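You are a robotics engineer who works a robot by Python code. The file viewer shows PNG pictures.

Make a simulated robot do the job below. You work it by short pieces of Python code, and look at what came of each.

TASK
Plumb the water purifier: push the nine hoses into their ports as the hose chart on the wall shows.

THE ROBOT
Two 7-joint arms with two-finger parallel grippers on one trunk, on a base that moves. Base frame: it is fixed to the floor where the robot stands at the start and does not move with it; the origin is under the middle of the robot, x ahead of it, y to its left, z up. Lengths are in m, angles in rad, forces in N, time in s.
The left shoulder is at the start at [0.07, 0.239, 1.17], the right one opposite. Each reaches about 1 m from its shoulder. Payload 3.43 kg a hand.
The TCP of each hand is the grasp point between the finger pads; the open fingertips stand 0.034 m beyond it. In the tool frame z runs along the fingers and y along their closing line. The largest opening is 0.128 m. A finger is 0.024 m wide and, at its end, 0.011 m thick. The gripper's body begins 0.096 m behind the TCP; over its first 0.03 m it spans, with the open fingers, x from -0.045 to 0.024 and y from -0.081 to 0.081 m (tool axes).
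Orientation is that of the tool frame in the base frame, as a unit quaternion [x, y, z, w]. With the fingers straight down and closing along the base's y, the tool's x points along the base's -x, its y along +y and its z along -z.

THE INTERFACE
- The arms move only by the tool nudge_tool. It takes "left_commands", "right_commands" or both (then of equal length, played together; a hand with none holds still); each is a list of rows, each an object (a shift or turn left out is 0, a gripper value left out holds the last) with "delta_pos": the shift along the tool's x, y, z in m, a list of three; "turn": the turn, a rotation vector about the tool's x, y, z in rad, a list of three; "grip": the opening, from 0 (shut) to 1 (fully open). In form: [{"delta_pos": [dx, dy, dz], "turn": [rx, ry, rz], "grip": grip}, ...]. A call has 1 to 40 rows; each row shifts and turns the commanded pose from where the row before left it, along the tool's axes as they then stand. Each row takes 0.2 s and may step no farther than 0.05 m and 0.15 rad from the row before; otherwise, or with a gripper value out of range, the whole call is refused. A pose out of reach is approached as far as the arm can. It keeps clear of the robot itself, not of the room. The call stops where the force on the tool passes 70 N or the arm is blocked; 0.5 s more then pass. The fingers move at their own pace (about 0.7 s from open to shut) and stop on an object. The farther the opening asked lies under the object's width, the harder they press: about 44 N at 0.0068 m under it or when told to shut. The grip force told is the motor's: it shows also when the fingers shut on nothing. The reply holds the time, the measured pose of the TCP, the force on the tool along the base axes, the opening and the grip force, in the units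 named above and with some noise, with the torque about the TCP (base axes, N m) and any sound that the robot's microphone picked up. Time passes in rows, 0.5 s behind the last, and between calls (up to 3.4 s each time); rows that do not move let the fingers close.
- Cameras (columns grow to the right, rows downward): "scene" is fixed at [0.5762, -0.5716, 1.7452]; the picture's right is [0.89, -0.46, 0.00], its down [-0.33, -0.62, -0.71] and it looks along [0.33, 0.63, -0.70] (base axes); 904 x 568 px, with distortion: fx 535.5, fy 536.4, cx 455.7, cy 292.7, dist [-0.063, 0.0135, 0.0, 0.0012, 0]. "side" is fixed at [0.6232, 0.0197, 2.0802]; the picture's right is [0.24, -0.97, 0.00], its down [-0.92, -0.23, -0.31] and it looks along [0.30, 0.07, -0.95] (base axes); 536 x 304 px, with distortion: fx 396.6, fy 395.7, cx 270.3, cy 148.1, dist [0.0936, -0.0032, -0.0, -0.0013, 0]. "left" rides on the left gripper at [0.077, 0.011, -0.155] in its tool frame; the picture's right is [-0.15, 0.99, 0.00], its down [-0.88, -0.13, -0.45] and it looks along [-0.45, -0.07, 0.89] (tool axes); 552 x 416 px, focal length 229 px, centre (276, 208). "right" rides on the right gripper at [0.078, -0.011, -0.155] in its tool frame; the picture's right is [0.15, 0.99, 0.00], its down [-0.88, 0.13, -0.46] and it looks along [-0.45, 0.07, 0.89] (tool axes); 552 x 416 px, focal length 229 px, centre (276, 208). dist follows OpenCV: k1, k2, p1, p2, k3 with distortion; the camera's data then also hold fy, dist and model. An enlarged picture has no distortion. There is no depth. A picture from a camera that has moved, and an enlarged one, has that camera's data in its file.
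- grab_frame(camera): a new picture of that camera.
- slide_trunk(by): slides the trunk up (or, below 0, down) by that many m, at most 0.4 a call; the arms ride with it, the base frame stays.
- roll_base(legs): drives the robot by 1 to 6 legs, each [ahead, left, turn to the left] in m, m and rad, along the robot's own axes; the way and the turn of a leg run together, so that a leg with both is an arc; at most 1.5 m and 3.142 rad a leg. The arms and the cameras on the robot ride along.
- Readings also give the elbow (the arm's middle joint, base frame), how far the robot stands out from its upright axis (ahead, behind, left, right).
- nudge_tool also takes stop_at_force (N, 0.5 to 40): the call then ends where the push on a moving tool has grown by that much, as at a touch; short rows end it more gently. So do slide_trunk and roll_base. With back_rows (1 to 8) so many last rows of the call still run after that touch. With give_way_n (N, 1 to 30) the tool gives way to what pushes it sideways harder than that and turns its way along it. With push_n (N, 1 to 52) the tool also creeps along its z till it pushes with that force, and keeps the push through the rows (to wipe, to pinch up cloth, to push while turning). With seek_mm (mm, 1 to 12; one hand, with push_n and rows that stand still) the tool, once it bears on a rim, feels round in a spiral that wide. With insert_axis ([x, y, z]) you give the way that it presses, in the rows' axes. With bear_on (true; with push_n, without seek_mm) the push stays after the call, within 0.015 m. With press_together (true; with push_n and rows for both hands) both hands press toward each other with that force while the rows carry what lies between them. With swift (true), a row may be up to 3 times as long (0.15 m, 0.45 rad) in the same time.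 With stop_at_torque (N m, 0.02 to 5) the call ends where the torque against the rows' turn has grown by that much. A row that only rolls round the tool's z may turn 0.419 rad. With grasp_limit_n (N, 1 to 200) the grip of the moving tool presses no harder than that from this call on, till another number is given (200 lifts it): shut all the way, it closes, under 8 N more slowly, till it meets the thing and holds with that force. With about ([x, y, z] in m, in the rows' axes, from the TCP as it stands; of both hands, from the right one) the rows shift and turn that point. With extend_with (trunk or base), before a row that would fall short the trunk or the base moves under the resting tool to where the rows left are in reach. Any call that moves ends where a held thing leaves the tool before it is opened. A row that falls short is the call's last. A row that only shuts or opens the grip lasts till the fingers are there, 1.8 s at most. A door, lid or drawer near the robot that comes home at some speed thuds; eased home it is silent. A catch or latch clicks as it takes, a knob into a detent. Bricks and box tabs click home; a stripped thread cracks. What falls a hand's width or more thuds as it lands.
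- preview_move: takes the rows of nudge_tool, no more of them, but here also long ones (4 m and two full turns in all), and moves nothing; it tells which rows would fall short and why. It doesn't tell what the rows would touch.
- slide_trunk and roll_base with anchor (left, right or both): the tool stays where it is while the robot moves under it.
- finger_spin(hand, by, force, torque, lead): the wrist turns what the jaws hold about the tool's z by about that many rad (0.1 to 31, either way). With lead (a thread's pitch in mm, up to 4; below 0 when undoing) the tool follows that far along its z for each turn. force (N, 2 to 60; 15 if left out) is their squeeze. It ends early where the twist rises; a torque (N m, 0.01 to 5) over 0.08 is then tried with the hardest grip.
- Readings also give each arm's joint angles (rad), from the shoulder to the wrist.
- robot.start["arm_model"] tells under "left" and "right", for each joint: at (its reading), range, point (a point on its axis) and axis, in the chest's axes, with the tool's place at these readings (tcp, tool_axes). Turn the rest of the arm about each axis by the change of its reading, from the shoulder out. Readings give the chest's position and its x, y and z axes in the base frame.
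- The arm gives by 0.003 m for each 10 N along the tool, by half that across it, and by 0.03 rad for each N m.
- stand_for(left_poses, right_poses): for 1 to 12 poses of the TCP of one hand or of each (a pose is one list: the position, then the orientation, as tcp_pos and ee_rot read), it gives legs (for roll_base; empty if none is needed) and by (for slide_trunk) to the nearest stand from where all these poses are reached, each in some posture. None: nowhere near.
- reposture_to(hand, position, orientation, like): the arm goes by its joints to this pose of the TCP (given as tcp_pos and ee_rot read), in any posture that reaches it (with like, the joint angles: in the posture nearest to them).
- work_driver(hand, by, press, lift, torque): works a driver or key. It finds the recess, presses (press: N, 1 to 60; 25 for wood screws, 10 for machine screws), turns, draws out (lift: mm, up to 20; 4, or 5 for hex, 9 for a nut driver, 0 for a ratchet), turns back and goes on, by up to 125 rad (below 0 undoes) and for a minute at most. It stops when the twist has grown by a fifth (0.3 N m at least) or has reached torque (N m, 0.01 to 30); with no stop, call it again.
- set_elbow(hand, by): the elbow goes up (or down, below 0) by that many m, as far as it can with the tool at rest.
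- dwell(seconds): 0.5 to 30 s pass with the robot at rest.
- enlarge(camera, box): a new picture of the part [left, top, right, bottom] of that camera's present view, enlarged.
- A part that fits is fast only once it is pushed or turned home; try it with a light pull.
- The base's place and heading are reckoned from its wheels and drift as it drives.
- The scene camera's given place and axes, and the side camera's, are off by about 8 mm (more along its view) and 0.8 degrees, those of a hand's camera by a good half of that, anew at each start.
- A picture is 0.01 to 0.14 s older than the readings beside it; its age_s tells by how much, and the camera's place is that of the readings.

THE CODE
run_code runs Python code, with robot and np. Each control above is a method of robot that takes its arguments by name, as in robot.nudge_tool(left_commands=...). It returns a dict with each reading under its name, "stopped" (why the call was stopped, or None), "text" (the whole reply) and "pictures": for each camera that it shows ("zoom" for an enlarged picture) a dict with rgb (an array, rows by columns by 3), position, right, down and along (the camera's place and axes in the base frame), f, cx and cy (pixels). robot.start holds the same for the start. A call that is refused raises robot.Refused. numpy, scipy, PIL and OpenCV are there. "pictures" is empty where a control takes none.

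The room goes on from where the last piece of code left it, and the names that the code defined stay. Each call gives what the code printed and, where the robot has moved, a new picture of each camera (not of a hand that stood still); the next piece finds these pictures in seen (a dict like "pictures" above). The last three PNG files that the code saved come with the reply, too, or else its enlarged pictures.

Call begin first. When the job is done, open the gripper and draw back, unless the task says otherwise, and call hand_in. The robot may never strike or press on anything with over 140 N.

Request:
begin()

```text
The code runs in /workdir/runs/start0.
time: 0.0
left_tcp_pos: [0.5664, 0.4401, 1.2547]
left_ee_rot: [0.0, 1.0, -0.002, 0.0]
left_wrist_force: [-0.2, 0.7, -0.1]
left_torque: [-0.01, 0.01, 0.01]
left_width: 0.1279
left_grip_force: 0.1
left_joint angles: [-0.449, 2.389, 0.583, 1.442, 2.286, -1.63, 0.318]
left_elbow: [0.235, 0.5185, 1.4503]
right_tcp_pos: [0.4377, -0.0669, 1.3059]
right_ee_rot: [0.002, 1.0, 0.0, -0.001]
right_wrist_force: [0.1, 0.5, 0.4]
right_torque: [0.02, 0.0, 0.02]
right_width: 0.1278
right_grip_force: 0.0
right_joint angles: [2.084, 0.368, -1.161, 1.742, -0.937, 2.007, -1.518]
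right_elbow: [0.4243, -0.3646, 1.3821]
trunk travel left (down, up): [-0.65, 0.29]
robot x, y, heading: [-0.0005, -0.0029, 0.002]
stands out: [0.615, 0.299, 0.605, 0.441]
chest position: [0.004, 0.0008, 1.1676]
chest axes: [[1.0, 0.0, -0.0036], [0.0, 1.0, -0.0011], [0.0036, 0.0011, 1.0]]
at 0 s; pictures: scene, right, left, side
```

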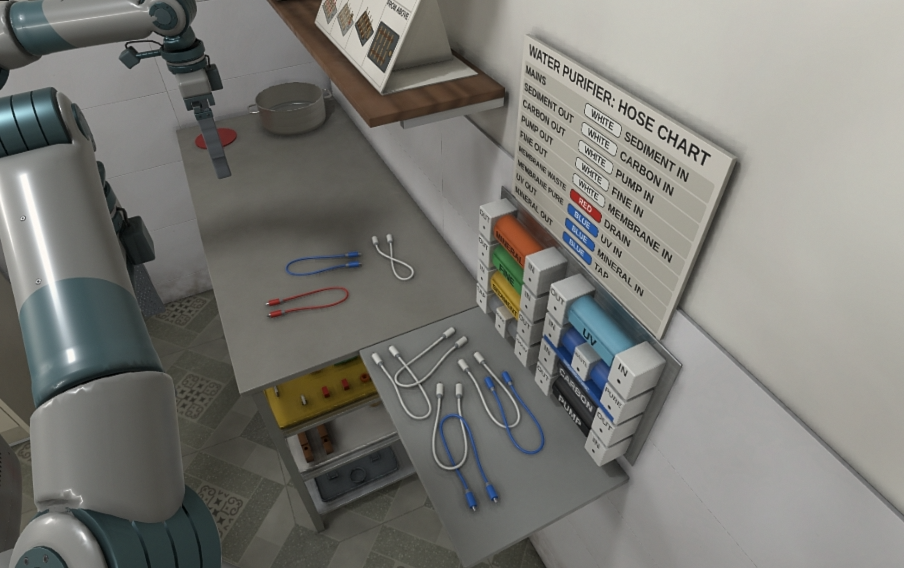

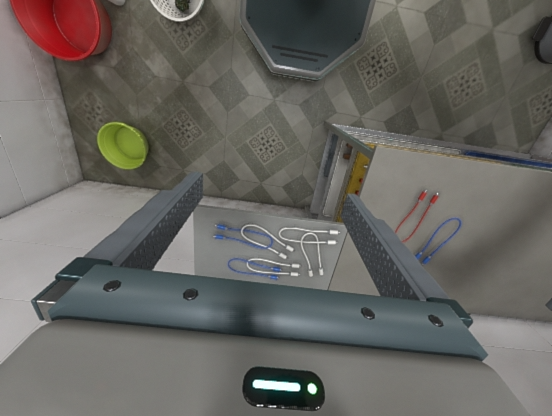

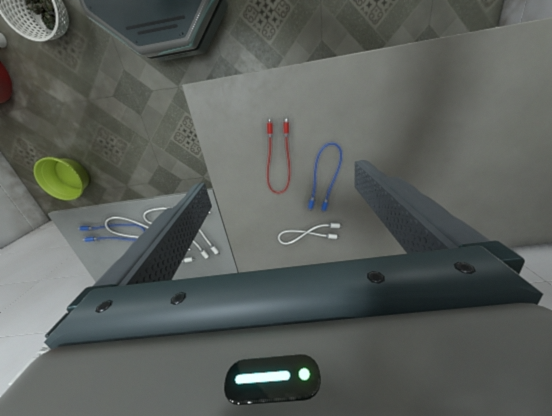

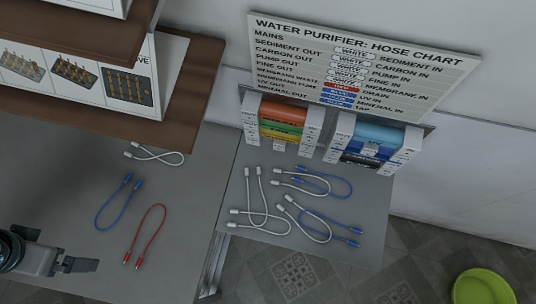

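```python
import numpy as np
from PIL import Image
print(robot.start.keys())
print({k:(v if k!='rgb' else v.shape) for k,v in robot.start['pictures']['scene'].items()})
print(robot.start['arm_model'])
def save(p,name):
    Image.fromarray(np.asarray(p['rgb']).astype(np.uint8)).save(name)
r=robot.enlarge(camera='scene',box=[490,20,750,340]); save(r['pictures']['zoom'],'a.png'); print(r['text'])
r=robot.enlarge(camera='scene',box=[460,180,690,480]); save(r['pictures']['zoom'],'b.png')
r=robot.enlarge(camera='side',box=[220,70,440,190]); save(r['pictures']['zoom'],'c.png')
print({k:(v if k!='rgb' else v.shape) for k,v in r['pictures']['zoom'].items()})
```

```text
dict_keys(['stopped', 'text', 'time', 'left_tcp_pos', 'left_ee_rot', 'left_wrist_force', 'left_torque', 'left_width', 'left_grip_force', 'left_joint angles', 'left_elbow', 'right_tcp_pos', 'right_ee_rot', 'right_wrist_force', 'right_torque', 'right_width', 'right_grip_force', 'right_joint angles', 'right_elbow', 'trunk travel left (down, up)', 'robot x, y, heading', 'stands out', 'chest position', 'chest axes', 'pictures', 'arm_model'])
{'position': array([ 0.5762, -0.5716,  1.7452]), 'right': array([ 0.8853, -0.4649,  0.    ]), 'down': array([-0.3268, -0.6223, -0.7113]), 'along': array([ 0.3307,  0.6297, -0.7029]), 'f': 535.5, 'cx': 455.7, 'cy': 292.7, 'fy': 536.4, 'dist': array([-0.063 ,  0.0135,  0.    ,  0.0012,  0.    ]), 'model': 'radial', 'age_s': 0.018, 'rgb': (568, 904, 3)}
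{'left': {'at': [-0.44768, 2.38936, 0.58294, 1.44217, 2.28673, -1.63049, 0.31713], 'range': [[-1.15192, 2.96706], [-0.40143, 2.56563], [-2.56563, 2.56563], [0.03491, 2.51327], [-2.86234, 2.86234], [-2.00713, 2.00713], [-3.00197, 3.00197]], 'point': [[0.0658, 0.162, 0.0008], [0.0658, 0.2381, 0.0009], [0.1061, 0.3259, 0.0857], [0.23, 0.5174, 0.283], [0.3385, 0.5077, 0.3115], [0.5555, 0.4365, 0.3265], [0.5559, 0.4365, 0.2715]], 'axis': [[0.0, -1.0, -0.0011], [0.903, 0.0005, -0.4297], [-0.3137, -0.6825, -0.6601], [0.252, 0.6104, -0.7509], [-0.9481, 0.3111, -0.0653], [-0.3116, -0.9502, -0.0031], [-0.0064, -0.0011, 1.0]], 'slides': [False, False, False, False, False, False, False], 'tcp': [0.557, 0.4367, 0.0905], 'tool_axes': [[-1.0, -0.0003, -0.0064], [-0.0003, 1.0, 0.0011], [0.0064, 0.0011, -1.0]]}, 'right': {'at': [2.08392, 0.36896, -1.16099, 1.74201, -0.93742, 2.008, -1.51861], 'range': [[-1.15192, 2.96706], [-0.40143, 2.56563], [-2.56563, 2.56563], [0.03491, 2.51327], [-2.86234, 2.86234], [-2.00713, 2.00713], [-3.00197, 3.00197]], 'point': [[0.0658, -0.1646, 0.0004], [0.0658, -0.2407, 0.0003], [0.17, -0.2872, 0.0595], [0.4161, -0.3675, 0.2143], [0.4374, -0.277, 0.2777], [0.4263, -0.0701, 0.3749], [0.4266, -0.07, 0.3199]], 'axis': [[0.0, -1.0, -0.0011], [0.4941, 0.001, -0.8694], [0.8109, -0.3611, 0.4605], [-0.5781, -0.3724, 0.726], [-0.0488, 0.904, 0.4248], [-0.9987, -0.051, -0.0062], [0.0061, 0.0019, -1.0]], 'slides': [False, False, False, False, False, False, False], 'tcp': [0.4277, -0.0697, 0.1389], 'tool_axes': [[-1.0, 0.0011, -0.0061], [0.0011, 1.0, 0.0019], [0.0061, 0.0019, -1.0]]}}
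1.73 times; it has an f, cx and cy of its own
{'position': array([0.6232, 0.0197, 2.0802]), 'right': array([ 0.2395, -0.9709,  0.    ]), 'down': array([-0.9246, -0.2281, -0.3052]), 'along': array([ 0.2963,  0.0731, -0.9523]), 'f': 978.0, 'cx': 123.7, 'cy': 197.4, 'age_s': 0.042, 'rgb': (306, 536, 3)}
at 0 s; pictures: a.png, b.png, c.png
```

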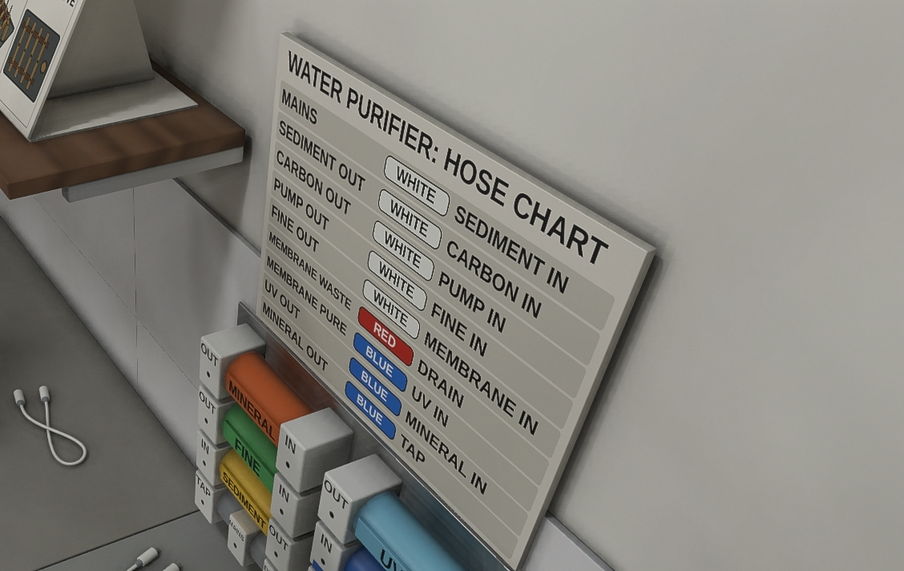

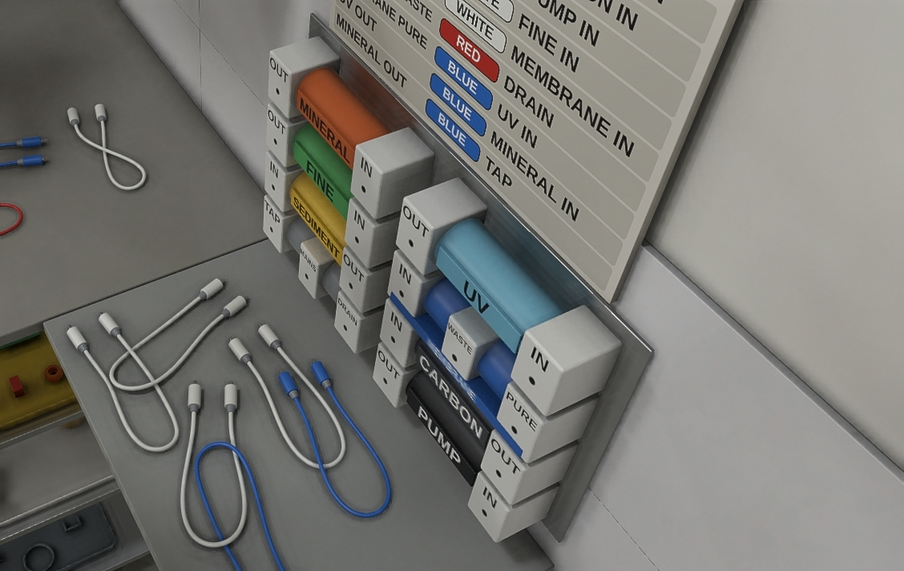

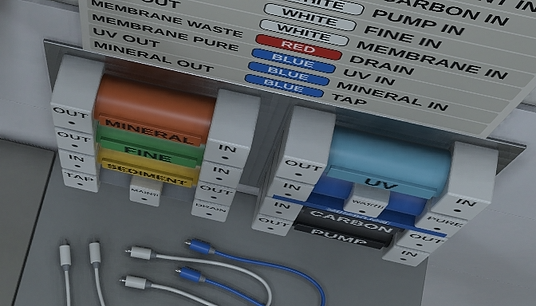

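```python
r=robot.enlarge(camera='scene',box=[350,310,560,530]); save(r['pictures']['zoom'],'a.png'); print(r['text'])
r=robot.enlarge(camera='scene',box=[255,220,425,330]); save(r['pictures']['zoom'],'b.png')
r=robot.enlarge(camera='side',box=[215,150,395,270]); save(r['pictures']['zoom'],'c.png')
```

```text
2.56 times; it has an f, cx and cy of its own
at 0 s; pictures: a.png, b.png, c.png
```

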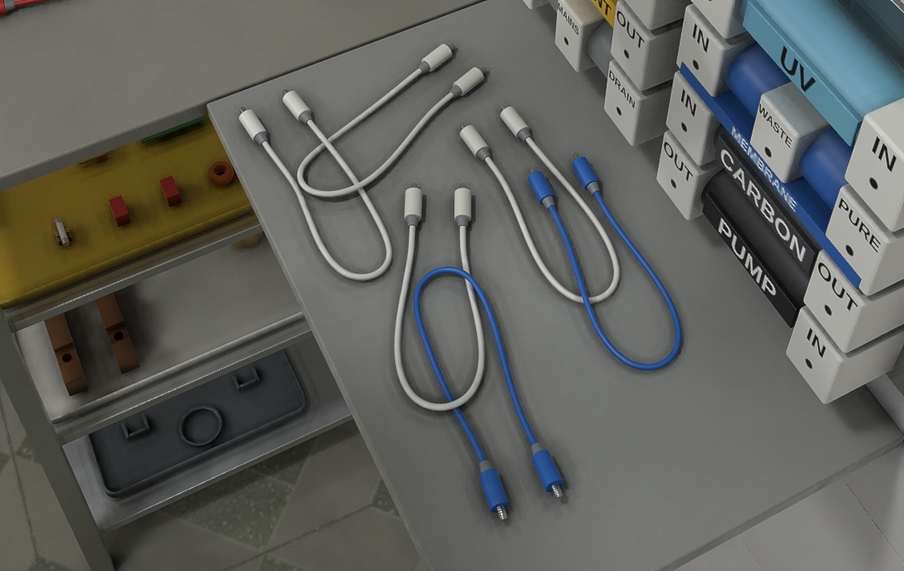

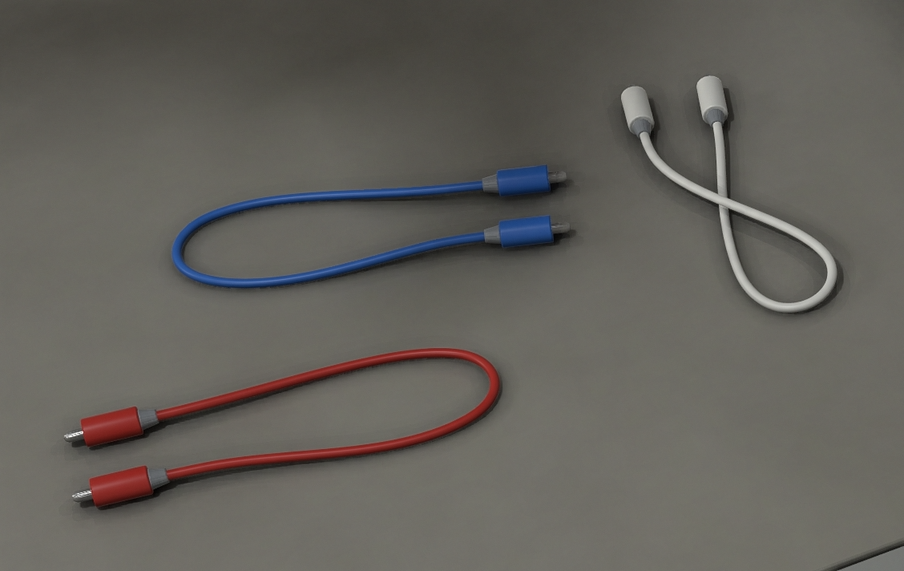

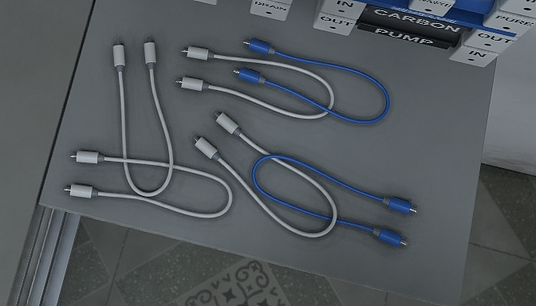

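```python
import cv2
from scipy.spatial.transform import Rotation as Rot
np.set_printoptions(precision=4,suppress=True,linewidth=150)
def camR(p): return np.array([p['right'],p['down'],p['along']]).T
def camK(p): return np.array([[p['f'],0,p['cx']],[0,p.get('fy',p['f']),p['cy']],[0,0,1.]])
def ray(p,uv):
    d=p.get('dist',None)
    x=cv2.undistortPoints(np.array([[uv]],float),camK(p),None if d is None else np.array(d,float))[0,0]
    v=camR(p)@np.array([x[0],x[1],1.]); return np.array(p['position'],float),v/np.linalg.norm(v)
def proj(p,X):
    X=np.atleast_2d(X); Y=(X-np.array(p['position']))@camR(p)
    d=p.get('dist',None)
    uv,_=cv2.projectPoints(Y.astype(float),np.zeros(3),np.zeros(3),camK(p),None if d is None else np.array(d,float))
    return uv[:,0]
def tri(obs):
    A=np.zeros((3,3));b=np.zeros(3);rs=[ray(p,uv) for p,uv in obs]
    for o,v in rs:
        M=np.eye(3)-np.outer(v,v);A+=M;b+=M@o
    X=np.linalg.solve(A,b)
    return X,np.array([np.linalg.norm(np.cross(X-o,v)) for o,v in rs])
def onplane(p,uv,ax,val):
    o,v=ray(p,uv); return o+v*(val-o[ax])/v[ax]
zs=robot.enlarge(camera='scene',box=[460,180,690,480])['pictures']['zoom']
zd=robot.enlarge(camera='side',box=[220,70,440,190])['pictures']['zoom']
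pts={'MIN_OUT':((278,85),(70,126)),'MIN_IN':((364,190),(225,158)),'UV_OUT':((412,242),(300,175)),'UV_IN':((532,381),(462,214)),'TAP':((271,228),(81,187)),'DRAIN':((344,327),(207,219)),'PUMP_OUT':((387,381),(270,230)),'PUMP_IN':((486,512),(407,263)),'MAINS':((307,276),(145,200)),'WASTE':((456,355),(366,211))}
for k,(a,b) in pts.items(): print(k,*tri([(zs,a),(zd,b)]))
zs2=robot.enlarge(camera='scene',box=[350,310,560,530])['pictures']['zoom']
zd2=robot.enlarge(camera='side',box=[215,150,395,270])['pictures']['zoom']
for a,b in [((437,58),(119,55)),((469,81),(150,53)),((252,124),(81,191)),((296,105),(87,157)),((414,202),(206,148)),((463,202),(227,123)),((474,141),(192,84)),((514,121),(197,53)),((541,186),(249,75)),((585,172),(259,46)),((493,488),(390,237)),((547,468),(399,205)),((208,103),(39,205))]:
    print(*tri([(zs2,a),(zd2,b)]))
S=robot.start['pictures']
for a,b,c in [((274,303),(127,257),(270,128)),((275,314),(139,263),(286,128)),((353,254),(128,178),(324,205)),((354,265),(138,184),(311,203))]:
    print(*tri([(S['scene'],a),(S['side'],b),(S['left'],c)]))
```

```text
MIN_OUT [1.0145 0.1696 1.0824] [0.0148 0.0148]
MIN_IN [ 1.0176 -0.0029  1.0722] [0.0099 0.0099]
UV_OUT [ 1.0153 -0.0861  1.0774] [0.0094 0.0094]
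UV_IN [ 1.0094 -0.2614  1.0826] [0.0074 0.0074]
TAP [1.0146 0.1675 0.8664] [0.0131 0.0131]
DRAIN [ 1.0123 -0.0025  0.8627] [0.0129 0.0129]
PUMP_OUT [ 1.0164 -0.0848  0.8601] [0.0111 0.0111]
PUMP_IN [ 1.0094 -0.2612  0.8724] [0.0092 0.0092]
MAINS [1.0169 0.0824 0.8622] [0.0114 0.0114]
WASTE [ 1.014  -0.1738  1.0118] [0.0078 0.0078]
[0.9375 0.1739 0.7894] [0.0115 0.0115]
[0.9498 0.1349 0.7907] [0.0117 0.0117]
[0.7557 0.1743 0.7987] [0.0118 0.0118]
[0.7988 0.1786 0.7955] [0.0119 0.0119]
[0.8448 0.0352 0.7983] [0.0115 0.0115]
[0.8817 0.0167 0.7975] [0.0109 0.0109]
[0.9217 0.072  0.792 ] [0.0111 0.0111]
[0.9636 0.0753 0.7916] [0.0111 0.0111]
[0.9498 0.0031 0.793 ] [0.0101 0.0101]
[ 0.991  -0.0012  0.7919] [0.0099 0.0099]
[ 0.7889 -0.2088  0.7993] [0.0081 0.0081]
[ 0.8302 -0.2133  0.7978] [0.0083 0.0083]
[0.7293 0.2213 0.791 ] [0.0139 0.0139]
[0.5827 0.434  0.8249] [0.0218 0.0169 0.019 ]
[0.582  0.4498 0.7582] [0.0171 0.0242 0.0134]
[0.8263 0.5501 0.7847] [0.0204 0.0136 0.0073]
[0.8151 0.5121 0.7803] [0.0197 0.0136 0.0067]
at 0 s; pictures: 009_zoom.png, 010_zoom.png, 011_zoom.png
```

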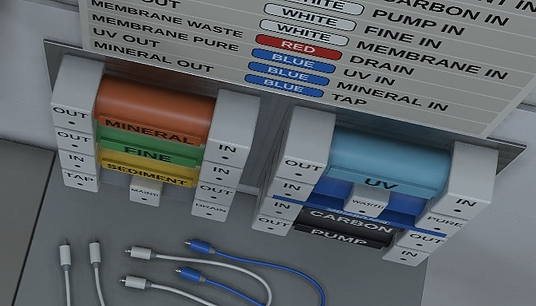

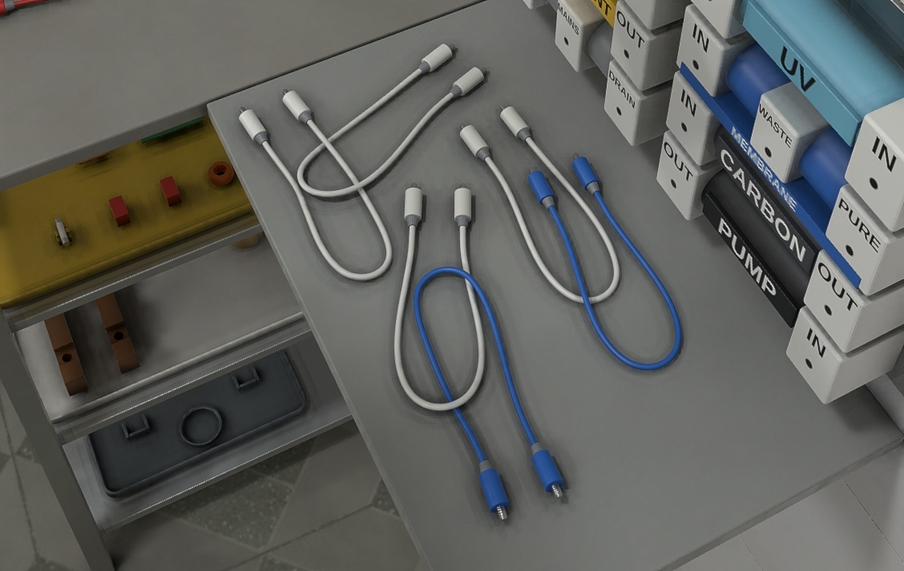

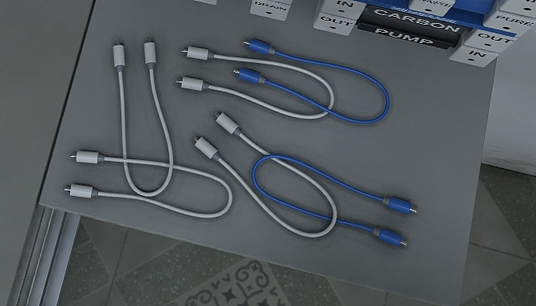

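```python
import time
sc,sd,lf,rt=S['scene'],S['side'],S['left'],S['right']
print('table corner',onplane(sc,(240,393),2,0.785),onplane(lf,(184,85),2,0.785),onplane(rt,(376,144),2,0.785))
print('shelf corners',onplane(sc,(360,350),2,0.785),onplane(sc,(628,480),2,0.785),onplane(sd,(382,268),2,0.785),onplane(sd,(222,232),2,0.785))
print('upper shelf',tri([(sc,(370,120)),(sd,(162,148))]),tri([(sc,(504,90)),(sd,(226,39))]))
print('cart foot',onplane(sc,(320,530),2,0), 'cart top',tri([(sc,(255,392)),(rt,(331,124))]))
print('base',[tri([(rt,a),(lf,b)]) for a,b in [((320,78),(190,55)),((272,76),(140,57))]])
print('chart',tri([(sc,(528,35)),(sd,(247,13))]),tri([(sc,(737,158)),(sd,(482,58))]))
print([m for m in dir(robot) if not m.startswith('_')])
```

```text
table corner [0.4698 0.2327 0.785 ] [0.4443 0.2319 0.785 ] [0.4535 0.2275 0.785 ]
shelf corners [0.7449 0.225  0.785 ] [ 1.0826 -0.312   0.785 ] [ 0.7309 -0.3089  0.785 ] [0.7155 0.2012 0.785 ]
upper shelf (array([0.835 , 0.2934, 1.2944]), array([0.0207, 0.0207])) (array([1.0874, 0.2293, 1.324 ]), array([0.0085, 0.0085]))
cart foot [0.4999 0.2298 0.    ] cart top (array([0.4597, 0.062 , 0.95  ]), array([0.0567, 0.0567]))
base [(array([0.29  , 0.1096, 0.2511]), array([0.0122, 0.0122])), (array([ 0.2913, -0.1036,  0.2618]), array([0.0123, 0.0123]))]
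chart (array([1.0871, 0.1731, 1.4366]), array([0.0117, 0.0117])) (array([ 1.0809, -0.2593,  1.4427]), array([0.0065, 0.0065]))
['Refused', 'start']
at 0 s; pictures: none, as the robot has not moved
```

```python
ST={'r':robot.start}
def upd(r):
    ST['r']=r
    if r.get('stopped'): print('STOPPED:',r['stopped'])
    for l in r['text'].split('\n'):
        if 'sound' in l.lower() or 'click' in l.lower() or 'thud' in l.lower() or 'short' in l.lower(): print('>>',l)
    return r
def pose(h,r=None):
    r=r or ST['r']; return np.array(r[h+'_tcp_pos'],float),Rot.from_quat(r[h+'_ee_rot']).as_matrix()
def Rz(a): return Rot.from_euler('z',a,degrees=True).as_matrix()
def Ry(a): return Rot.from_euler('y',a,degrees=True).as_matrix()
def Rx(a): return Rot.from_euler('x',a,degrees=True).as_matrix()
R0=np.diag([-1.,1,-1])
def ori(yaw=0,tilt=0,roll=0):
    # yaw: heading the plug points to; tilt: lean of the fingers toward that heading; roll about the heading
    return Rz(yaw)@Rx(roll)@Ry(-tilt)@R0
def mkrows(p0,Ra,wps,step=0.035,astep=0.11,n=None):
    rows=[];p=p0.copy();R=Ra.copy()
    for wp in wps:
        p1,R1=np.array(wp[0],float),wp[1]; g=wp[2] if len(wp)>2 else None
        rv=Rot.from_matrix(R.T@R1).as_rotvec(); d=p1-p
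        k=n or max(1,int(np.ceil(np.linalg.norm(d)/step)),int(np.ceil(np.linalg.norm(rv)/astep)))
        for i in range(k):
            row={'delta_pos':[float(x) for x in R.T@d/k],'turn':[float(x) for x in rv/k]}
            if g is not None: row['grip']=float(g)
            rows.append(row); R=R@Rot.from_rotvec(rv/k).as_matrix()
        p=p1
    return rows
def path(h,wps,step=0.035,astep=0.11,**kw):
    p,R=pose(h); rows=mkrows(p,R,wps,step,astep)
    for i in range(0,len(rows),40):
        r=upd(robot.nudge_tool(**{h+'_commands':rows[i:i+40]},**kw))
        if r['stopped']: break
    return r
def go(h,p=None,R=None,g=None,**kw):
    p0,R0_=pose(h)
    return path(h,[(p0 if p is None else p,R0_ if R is None else R,g)],**kw)
def prev(h,wps):
    p,R=pose(h); rows=mkrows(p,R,wps,0.2,0.4)
    r=robot.preview_move(**{h+'_commands':rows}); return r['text']
def show(h=None):
    r=ST['r']
    for hh in ([h] if h else ['left','right']):
        p,R=pose(hh)
        print(hh,'p',p,'z',R[:,2],'y',R[:,1],'F',r[hh+'_wrist_force'],'w',r[hh+'_width'],'gf',r[hh+'_grip_force'],'elb',r[hh+'_elbow'],'q',r[hh+'_joint angles'])
r=go('left',[0.36,0.44,1.12],ori())
print(r['text'])
print(list(r['pictures'].keys()))
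```

```text
time: 3.1
left_tcp_pos: [0.3603, 0.4381, 1.1218]
left_ee_rot: [-0.001, 1.0, 0.001, -0.003]
left_wrist_force: [0.3, -0.4, 0.4]
left_torque: [0.0, 0.0, 0.01]
left_width: 0.1279
left_grip_force: 0.1
left_joint angles: [0.079, 1.911, 0.298, 2.258, 2.07, -1.635, 0.744]
left_elbow: [0.0892, 0.6396, 1.3235]
right_tcp_pos: [0.4372, -0.0668, 1.3062]
right_ee_rot: [0.002, 1.0, -0.001, -0.001]
right_wrist_force: [0.8, 0.1, -0.1]
right_torque: [-0.01, 0.03, 0.04]
right_width: 0.1278
right_grip_force: 0.0
right_joint angles: [2.082, 0.37, -1.161, 1.74, -0.937, 2.009, -1.52]
right_elbow: [0.4209, -0.3647, 1.3788]
left joints allow a turn about the tool's z of: [3.84, -2.793]
trunk travel left (down, up): [-0.65, 0.29]
robot x, y, heading: [-0.0005, -0.0029, 0.002]
stands out: [0.515, 0.299, 0.728, 0.44]
chest position: [0.003, 0.0018, 1.1701]
chest axes: [[1.0, 0.0, -0.0028], [0.0, 1.0, -0.0014], [0.0028, 0.0014, 1.0]]
[]
at 3 s; pictures: scene, left, side
```

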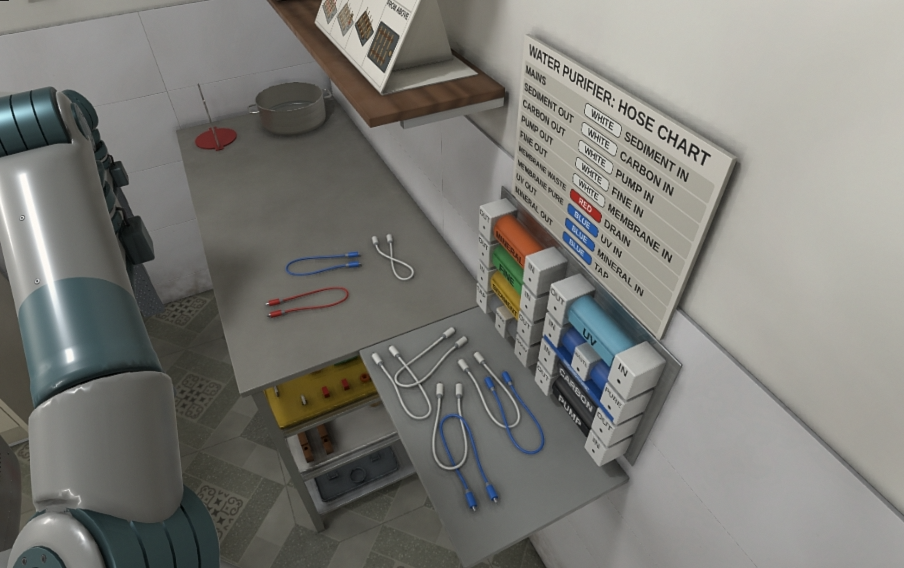

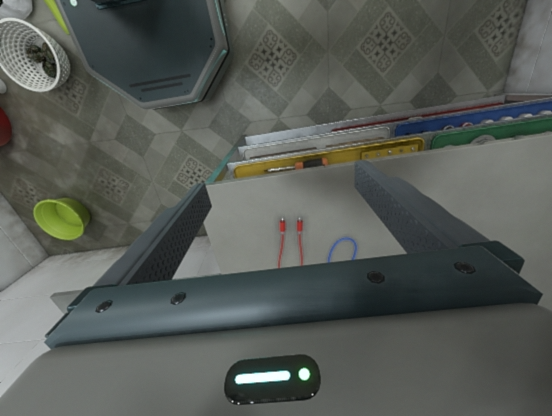

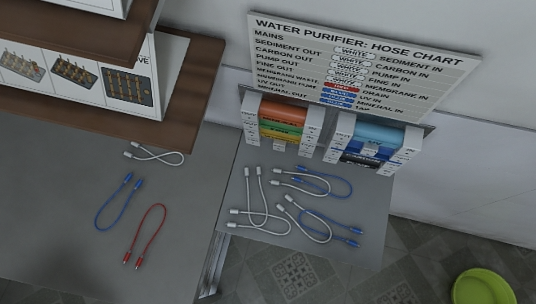

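```python
L=seen['left']
for uv in [(228,50),(215,0),(200,100),(143,108),(88,70),(239,148),(208,180)]: print(uv,onplane(L,uv,2,0.25),onplane(L,uv,2,0.1))
def P7(p,R): return [float(x) for x in list(p)+list(Rot.from_matrix(R).as_quat())]
lp=[P7([0.975,y,z],ori(0,40)) for y in (0.17,-0.085) for z in (0.89,1.105)]+[P7([0.79,-0.2,0.82],ori(-90,40)),P7([0.82,0.53,0.82],ori(0,40)),P7([0.94,0.6,0.82],ori(90,40))]
rp=[P7([0.975,y,z],ori(0,40)) for y in (0.08,-0.26) for z in (0.89,1.105)]+[P7([0.99,0,0.82],ori(90,40)),P7([0.755,0.16,0.82],ori(90,40))]
r=robot.stand_for(left_poses=lp,right_poses=rp); print(r['text'])
```

```text
(228, 50) [0.1177 0.2924 0.25  ] [0.0938 0.2696 0.1   ]
(215, 0) [-0.0286  0.282   0.25  ] [-0.0738  0.2577  0.1   ]
(200, 100) [0.2662 0.1396 0.25  ] [0.2639 0.0946 0.1   ]
(143, 108) [ 0.2613 -0.1017  0.25  ] [ 0.2584 -0.1819  0.1   ]
(88, 70) [ 0.1028 -0.2572  0.25  ] [ 0.0768 -0.3601  0.1   ]
(239, 148) [0.4781 0.2549 0.25  ] [0.5068 0.2267 0.1   ]
(208, 180) [0.6041 0.0769 0.25  ] [0.6512 0.0227 0.1   ]
legs: [[0.375, -0.15, 0.0]]
by: 0.0
at 3 s; pictures: scene, side
```

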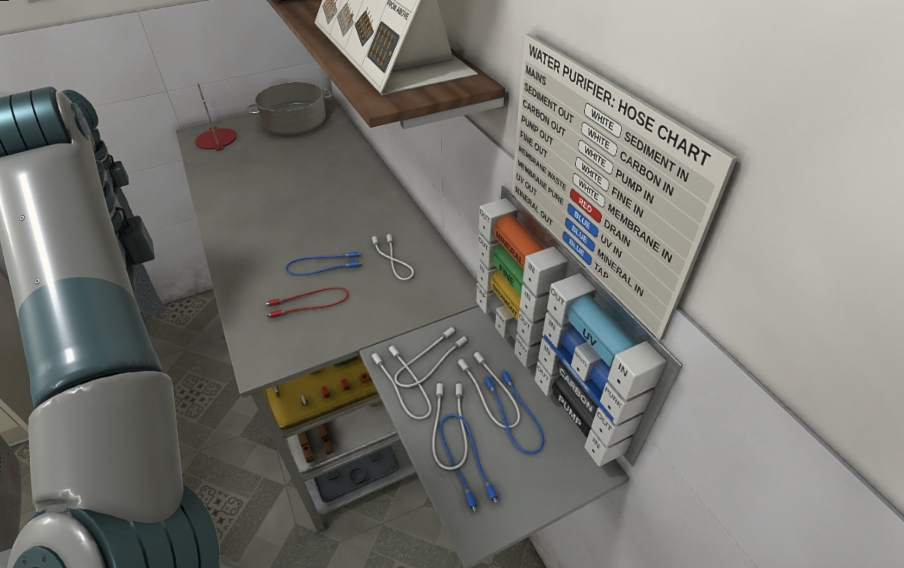

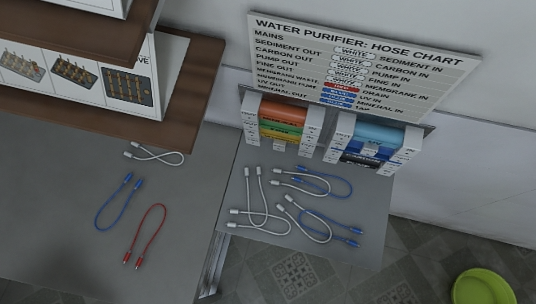

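```python
print('bowl',onplane(rt,(122,146),2,0.1),'basket',onplane(rt,(178,5),2,0.1),onplane(L,(35,55),2,0.1),'tub',onplane(rt,(65,20),2,0.15))
from scipy.optimize import least_squares
AM=robot.start['arm_model']
def fk(h,q,full=False):
    m=AM[h]; R=np.eye(3); t=np.zeros(3); pts=[]
    for i in range(7):
        a=np.array(m['axis'][i]);a=a/np.linalg.norm(a);p=np.array(m['point'][i])
        pts.append(R@p+t)
        Ri=Rot.from_rotvec(a*(q[i]-m['at'][i])).as_matrix()
        t=t+R@(p-Ri@p); R=R@Ri
    P=R@np.array(m['tcp'])+t; RR=R@np.array(m['tool_axes']).T
    return (P,RR,np.array(pts)) if full else (P,RR)
def chest():
    r=ST['r']; return np.array(r['chest position']),np.array(r['chest axes']).T
c,Rc=chest()
for h in ('left','right'):
    P,RR,pts=fk(h,ST['r'][h+'_joint angles'],True); print(Rc@P+c,pose(h)[0],Rc@pts[3]+c,ST['r'][h+'_elbow'],np.abs(Rc@RR-pose(h)[1]).max())
def iks(h,p,R,c,n=12,seed=0,q0=None):
    rg=np.array(AM[h]['range']); rs=np.random.RandomState(seed); out=[]
    def f(q):
        P,RR=fk(h,q); return np.r_[(P+c-p)*3,Rot.from_matrix(RR.T@R).as_rotvec()]
    for i in range(n):
        qq=rs.uniform(rg[:,0]+.1,rg[:,1]-.1) if (q0 is None or i>0) else np.clip(q0,rg[:,0]+.06,rg[:,1]-.06)
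        s=least_squares(f,qq,bounds=(rg[:,0]+.05,rg[:,1]-.05),max_nfev=60)
        if s.cost<1e-6: out.append(s.x)
    return out
t0=time.time()
for base in [(0.28,-0.12),(0.34,-0.12)]:
    c=np.array([base[0],base[1],1.17])
    for h,ps in (('left',lp),('right',rp)):
        for p in ps:
            R=Rot.from_quat(p[3:]).as_matrix(); w=np.array(p[:3])-0.236*R[:,2]
            sh=c+np.array([0.066,0.24 if h=='left' else -0.24,0])
            print(base,h,np.array(p[:3]),round(np.linalg.norm(w-sh),3))
```

```text
bowl [ 0.7776 -0.9327  0.1   ] basket [ 0.0783 -0.5778  0.1   ] [-0.0079 -0.5576  0.1   ] tub [ 0.2173 -1.0692  0.15  ]
[0.3542 0.4364 1.1247] [0.3603 0.4381 1.1218] [0.0877 0.6406 1.3243] [0.0892, 0.6396, 1.3235] 0.0059357464347752015
[ 0.4318 -0.0683  1.3076] [ 0.4372 -0.0668  1.3062] [ 0.42   -0.3658  1.383 ] [0.4209, -0.3647, 1.3788] 0.0031350095669642466
(0.28, -0.12) left [0.975 0.17  0.89 ] 0.49
(0.28, -0.12) left [0.975 0.17  1.105] 0.494
(0.28, -0.12) left [ 0.975 -0.085  0.89 ] 0.529
(0.28, -0.12) left [ 0.975 -0.085  1.105] 0.532
(0.28, -0.12) left [ 0.79 -0.2   0.82] 0.504
(0.28, -0.12) left [0.82 0.53 0.82] 0.548
(0.28, -0.12) left [0.94 0.6  0.82] 0.699
(0.28, -0.12) right [0.975 0.08  0.89 ] 0.657
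(0.28, -0.12) right [0.975 0.08  1.105] 0.659
(0.28, -0.12) right [ 0.975 -0.26   0.89 ] 0.498
(0.28, -0.12) right [ 0.975 -0.26   1.105] 0.501
(0.28, -0.12) right [0.99 0.   0.82] 0.698
(0.28, -0.12) right [0.755 0.16  0.82 ] 0.576
(0.34, -0.12) left [0.975 0.17  0.89 ] 0.432
(0.34, -0.12) left [0.975 0.17  1.105] 0.436
(0.34, -0.12) left [ 0.975 -0.085  0.89 ] 0.475
(0.34, -0.12) left [ 0.975 -0.085  1.105] 0.479
(0.34, -0.12) left [ 0.79 -0.2   0.82] 0.452
(0.34, -0.12) left [0.82 0.53 0.82] 0.515
(0.34, -0.12) left [0.94 0.6  0.82] 0.649
(0.34, -0.12) right [0.975 0.08  0.89 ] 0.614
(0.34, -0.12) right [0.975 0.08  1.105] 0.617
(0.34, -0.12) right [ 0.975 -0.26   0.89 ] 0.44
(0.34, -0.12) right [ 0.975 -0.26   1.105] 0.444
(0.34, -0.12) right [0.99 0.   0.82] 0.643
(0.34, -0.12) right [0.755 0.16  0.82 ] 0.535
at 3 s; pictures: none, as the robot has not moved
```

```python
r=upd(robot.roll_base(legs=[[0.14,-0.02,0],[0.14,-0.085,0]]))
print(r['text'])
```

```text
time: 6.6
left_tcp_pos: [0.6494, 0.3311, 1.1226]
left_ee_rot: [-0.001, 1.0, 0.001, -0.003]
left_wrist_force: [-0.5, -0.8, 0.4]
left_torque: [0.03, -0.01, -0.01]
left_width: 0.1279
left_grip_force: 0.0
left_joint angles: [0.079, 1.913, 0.3, 2.257, 2.072, -1.634, 0.742]
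left_elbow: [0.3794, 0.5338, 1.3243]
right_tcp_pos: [0.7276, -0.1732, 1.3047]
right_ee_rot: [0.001, 1.0, -0.001, -0.001]
right_wrist_force: [-0.1, 0.4, 1.1]
right_torque: [-0.01, 0.01, 0.02]
right_width: 0.1278
right_grip_force: 0.0
right_joint angles: [2.082, 0.37, -1.162, 1.74, -0.939, 2.011, -1.522]
right_elbow: [0.7099, -0.4736, 1.3841]
trunk travel left (down, up): [-0.65, 0.29]
robot x, y, heading: [0.289, -0.1054, 0.003]
stands out: [0.516, 0.299, 0.727, 0.441]
chest position: [0.2925, -0.1043, 1.17]
chest axes: [[1.0, 0.0006, -0.003], [-0.0006, 1.0, -0.0015], [0.003, 0.0015, 1.0]]
at 7 s; pictures: scene, right, left, side
```

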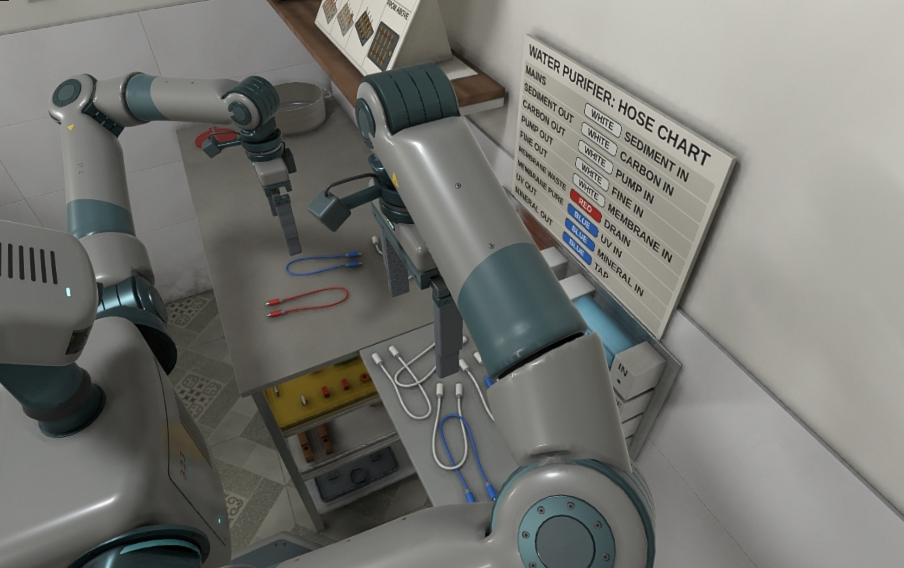

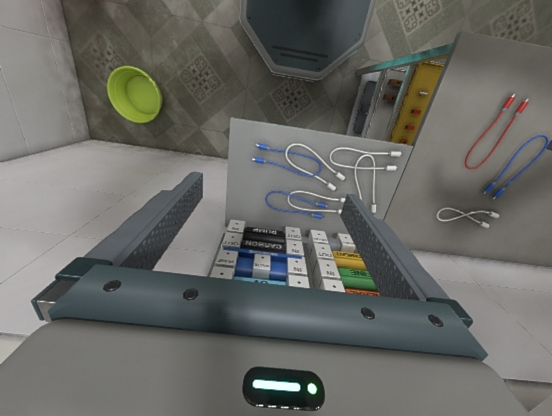

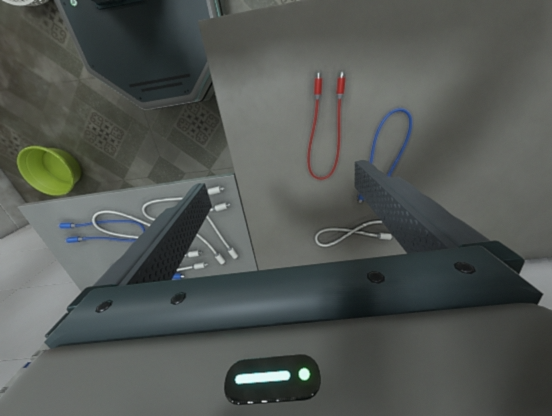

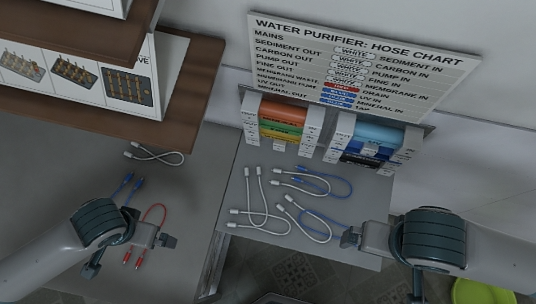

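```python
wps=[([0.87,-0.08,1.03],ori(0,45))]
print(prev('right',wps))
r=path('right',wps); show()
```

```text
every row is in reach
left p [0.6491 0.3311 1.1227] z [-0.006  0.002 -1.   ] y [-0.002  1.     0.002] F [-0.4, 0.4, 0.8] w 0.1279 gf 0.0 elb [0.3769, 0.5319, 1.3254] q [0.079, 1.913, 0.3, 2.258, 2.073, -1.634, 0.744]
right p [ 0.8682 -0.0793  1.0295] z [ 0.703   0.0018 -0.7112] y [-0.0008  1.      0.0018] F [0.0, -0.6, 0.1] w 0.1278 gf 0.1 elb [0.768, -0.3972, 1.2978] q [1.89, 0.197, -1.808, 2.145, -2.129, 1.559, -1.134]
at 10 s; pictures: scene, right, side
```

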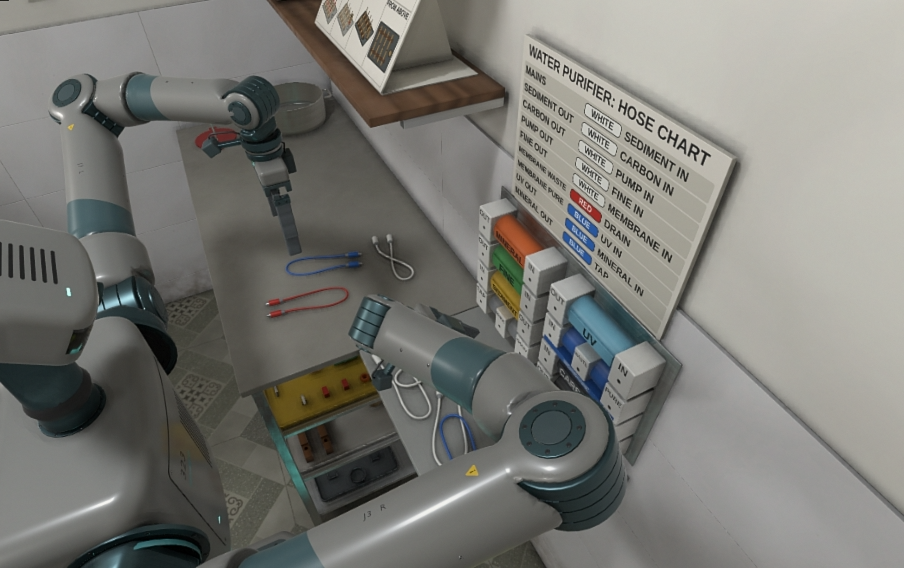

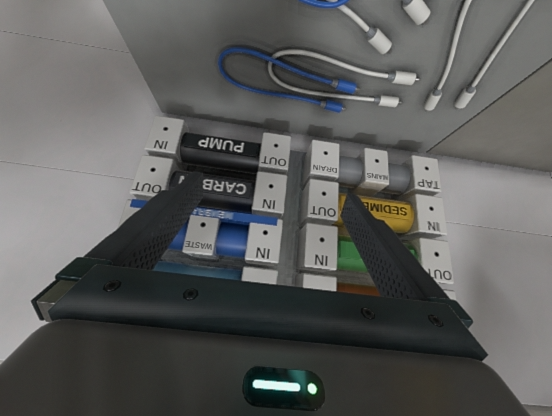

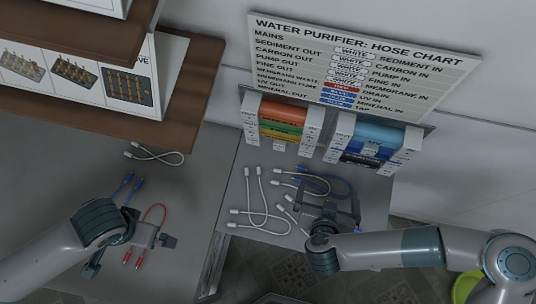

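```python
r=upd(robot.set_elbow(hand='right',by=-0.25)); show('right')
z=robot.enlarge(camera='right',box=[120,90,470,300]); print(z['text']); z=z['pictures']['zoom']; print({k:(v if k!='rgb' else v.shape) for k,v in z.items()}); save(z,'a.png')
z=robot.enlarge(camera='right',box=[300,50,420,140])['pictures']['zoom']; save(z,'b.png')
z=robot.enlarge(camera='right',box=[250,130,342,199])['pictures']['zoom']; save(z,'c.png')
```

```text
right p [ 0.8684 -0.0801  1.0313] z [ 0.7061  0.0063 -0.708 ] y [-0.0041  1.      0.0048] F [-0.6, 1.2, -0.1] w 0.1278 gf 0.0 elb [0.7819, -0.3947, 1.1089] q [1.412, 0.194, -1.314, 2.147, -2.407, 2.011, -1.513]
1.58 times; it has an f, cx and cy of its own
{'position': array([ 0.7044, -0.091 ,  1.0861]), 'right': array([-0.1047,  0.9893, -0.1016]), 'down': array([0.3007, 0.1289, 0.945 ]), 'along': array([ 0.9479,  0.0684, -0.311 ]), 'f': 360.7, 'cx': 246.0, 'cy': 228.5, 'age_s': 0.025, 'rgb': (416, 552, 3)}
at 11 s; pictures: scene, side, a.png, b.png, c.png
```

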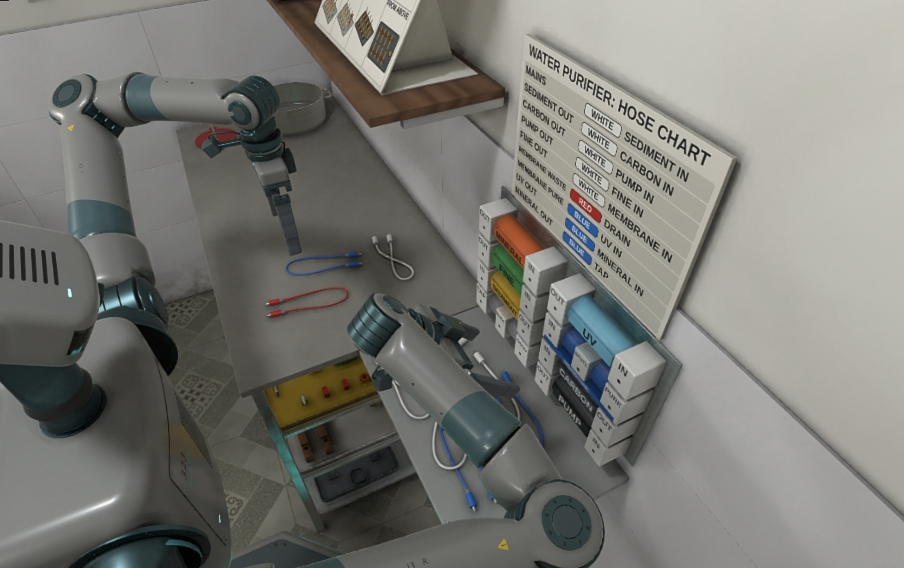

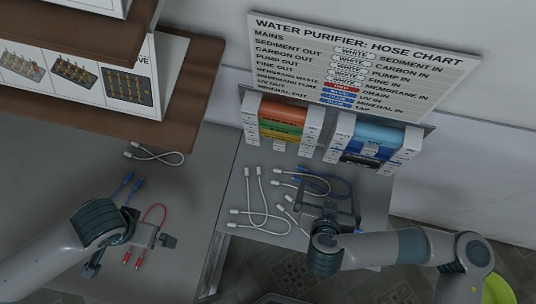

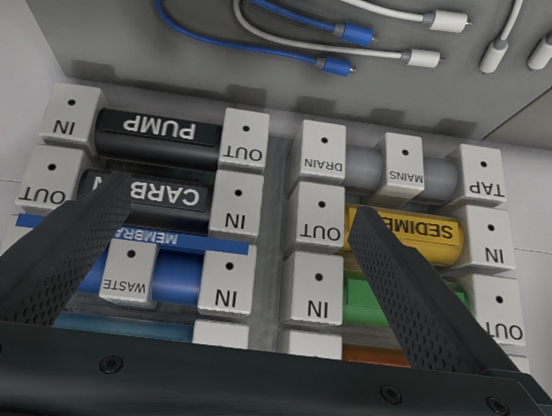

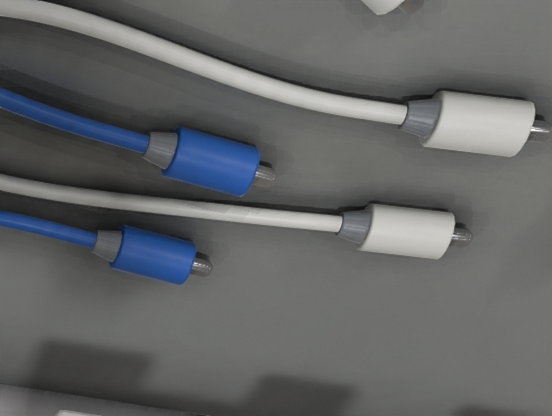

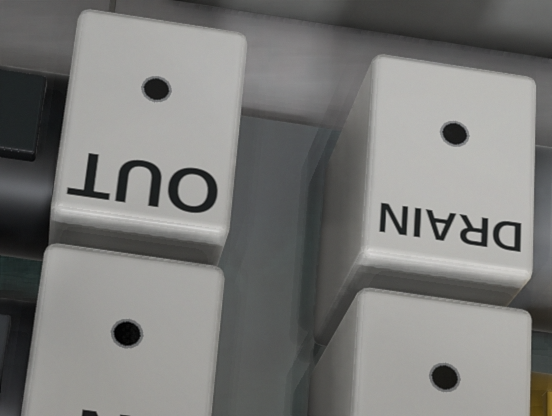

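```python
cols={'A':0.168,'a':0.082,'B':-0.003,'C':-0.085,'c':-0.174,'D':-0.261}
rowsz={1:1.08,2:1.008,3:0.936,4:0.864}
PN={'MIN_OUT':'A1','MIN_IN':'B1','UV_OUT':'C1','UV_IN':'D1','FINE_OUT':'A2','FINE_IN':'B2','MEM_IN':'C2','WASTE':'c2','PURE':'D2','SED_IN':'A3','SED_OUT':'B3','CARB_IN':'C3','CARB_OUT':'D3','TAP':'A4','MAINS':'a4','DRAIN':'B4','PUMP_OUT':'C4','PUMP_IN':'D4'}
PORT={k:np.array([1.015,cols[v[0]],rowsz[int(v[1])]]) for k,v in PN.items()}
p=robot.grab_frame(camera='right')['pictures']['right']
for k in PORT: print(k,proj(p,PORT[k])[0])
ps=[robot.grab_frame(camera='right')['pictures']['right'] for i in range(6)]
print(np.std([q['position'] for q in ps],0),np.std([q['along'] for q in ps],0),np.std([q['right'] for q in ps],0))
save(p,'a.png')
```

```text
MIN_OUT [439.3726 296.1342]
MIN_IN [317.7244 282.8703]
UV_OUT [255.9881 276.1389]
UV_IN [115.2671 260.7954]
FINE_OUT [433.4715 244.0145]
FINE_IN [319.9992 229.7879]
MEM_IN [262.6349 222.5958]
WASTE [198.0472 214.4981]
PURE [132.4357 206.2721]
SED_IN [428.3069 198.3998]
SED_OUT [321.9806 183.554 ]
CARB_IN [268.41   176.0742]
CARB_OUT [147.2707 159.16  ]
TAP [423.7491 158.144 ]
MAINS [374.2222 150.6078]
DRAIN [323.7218 142.9235]
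PUMP_OUT [273.4744 135.2777]
PUMP_IN [160.2174 118.0442]
[0. 0. 0.] [0. 0. 0.] [0. 0. 0.]
at 11 s; pictures: a.png
```

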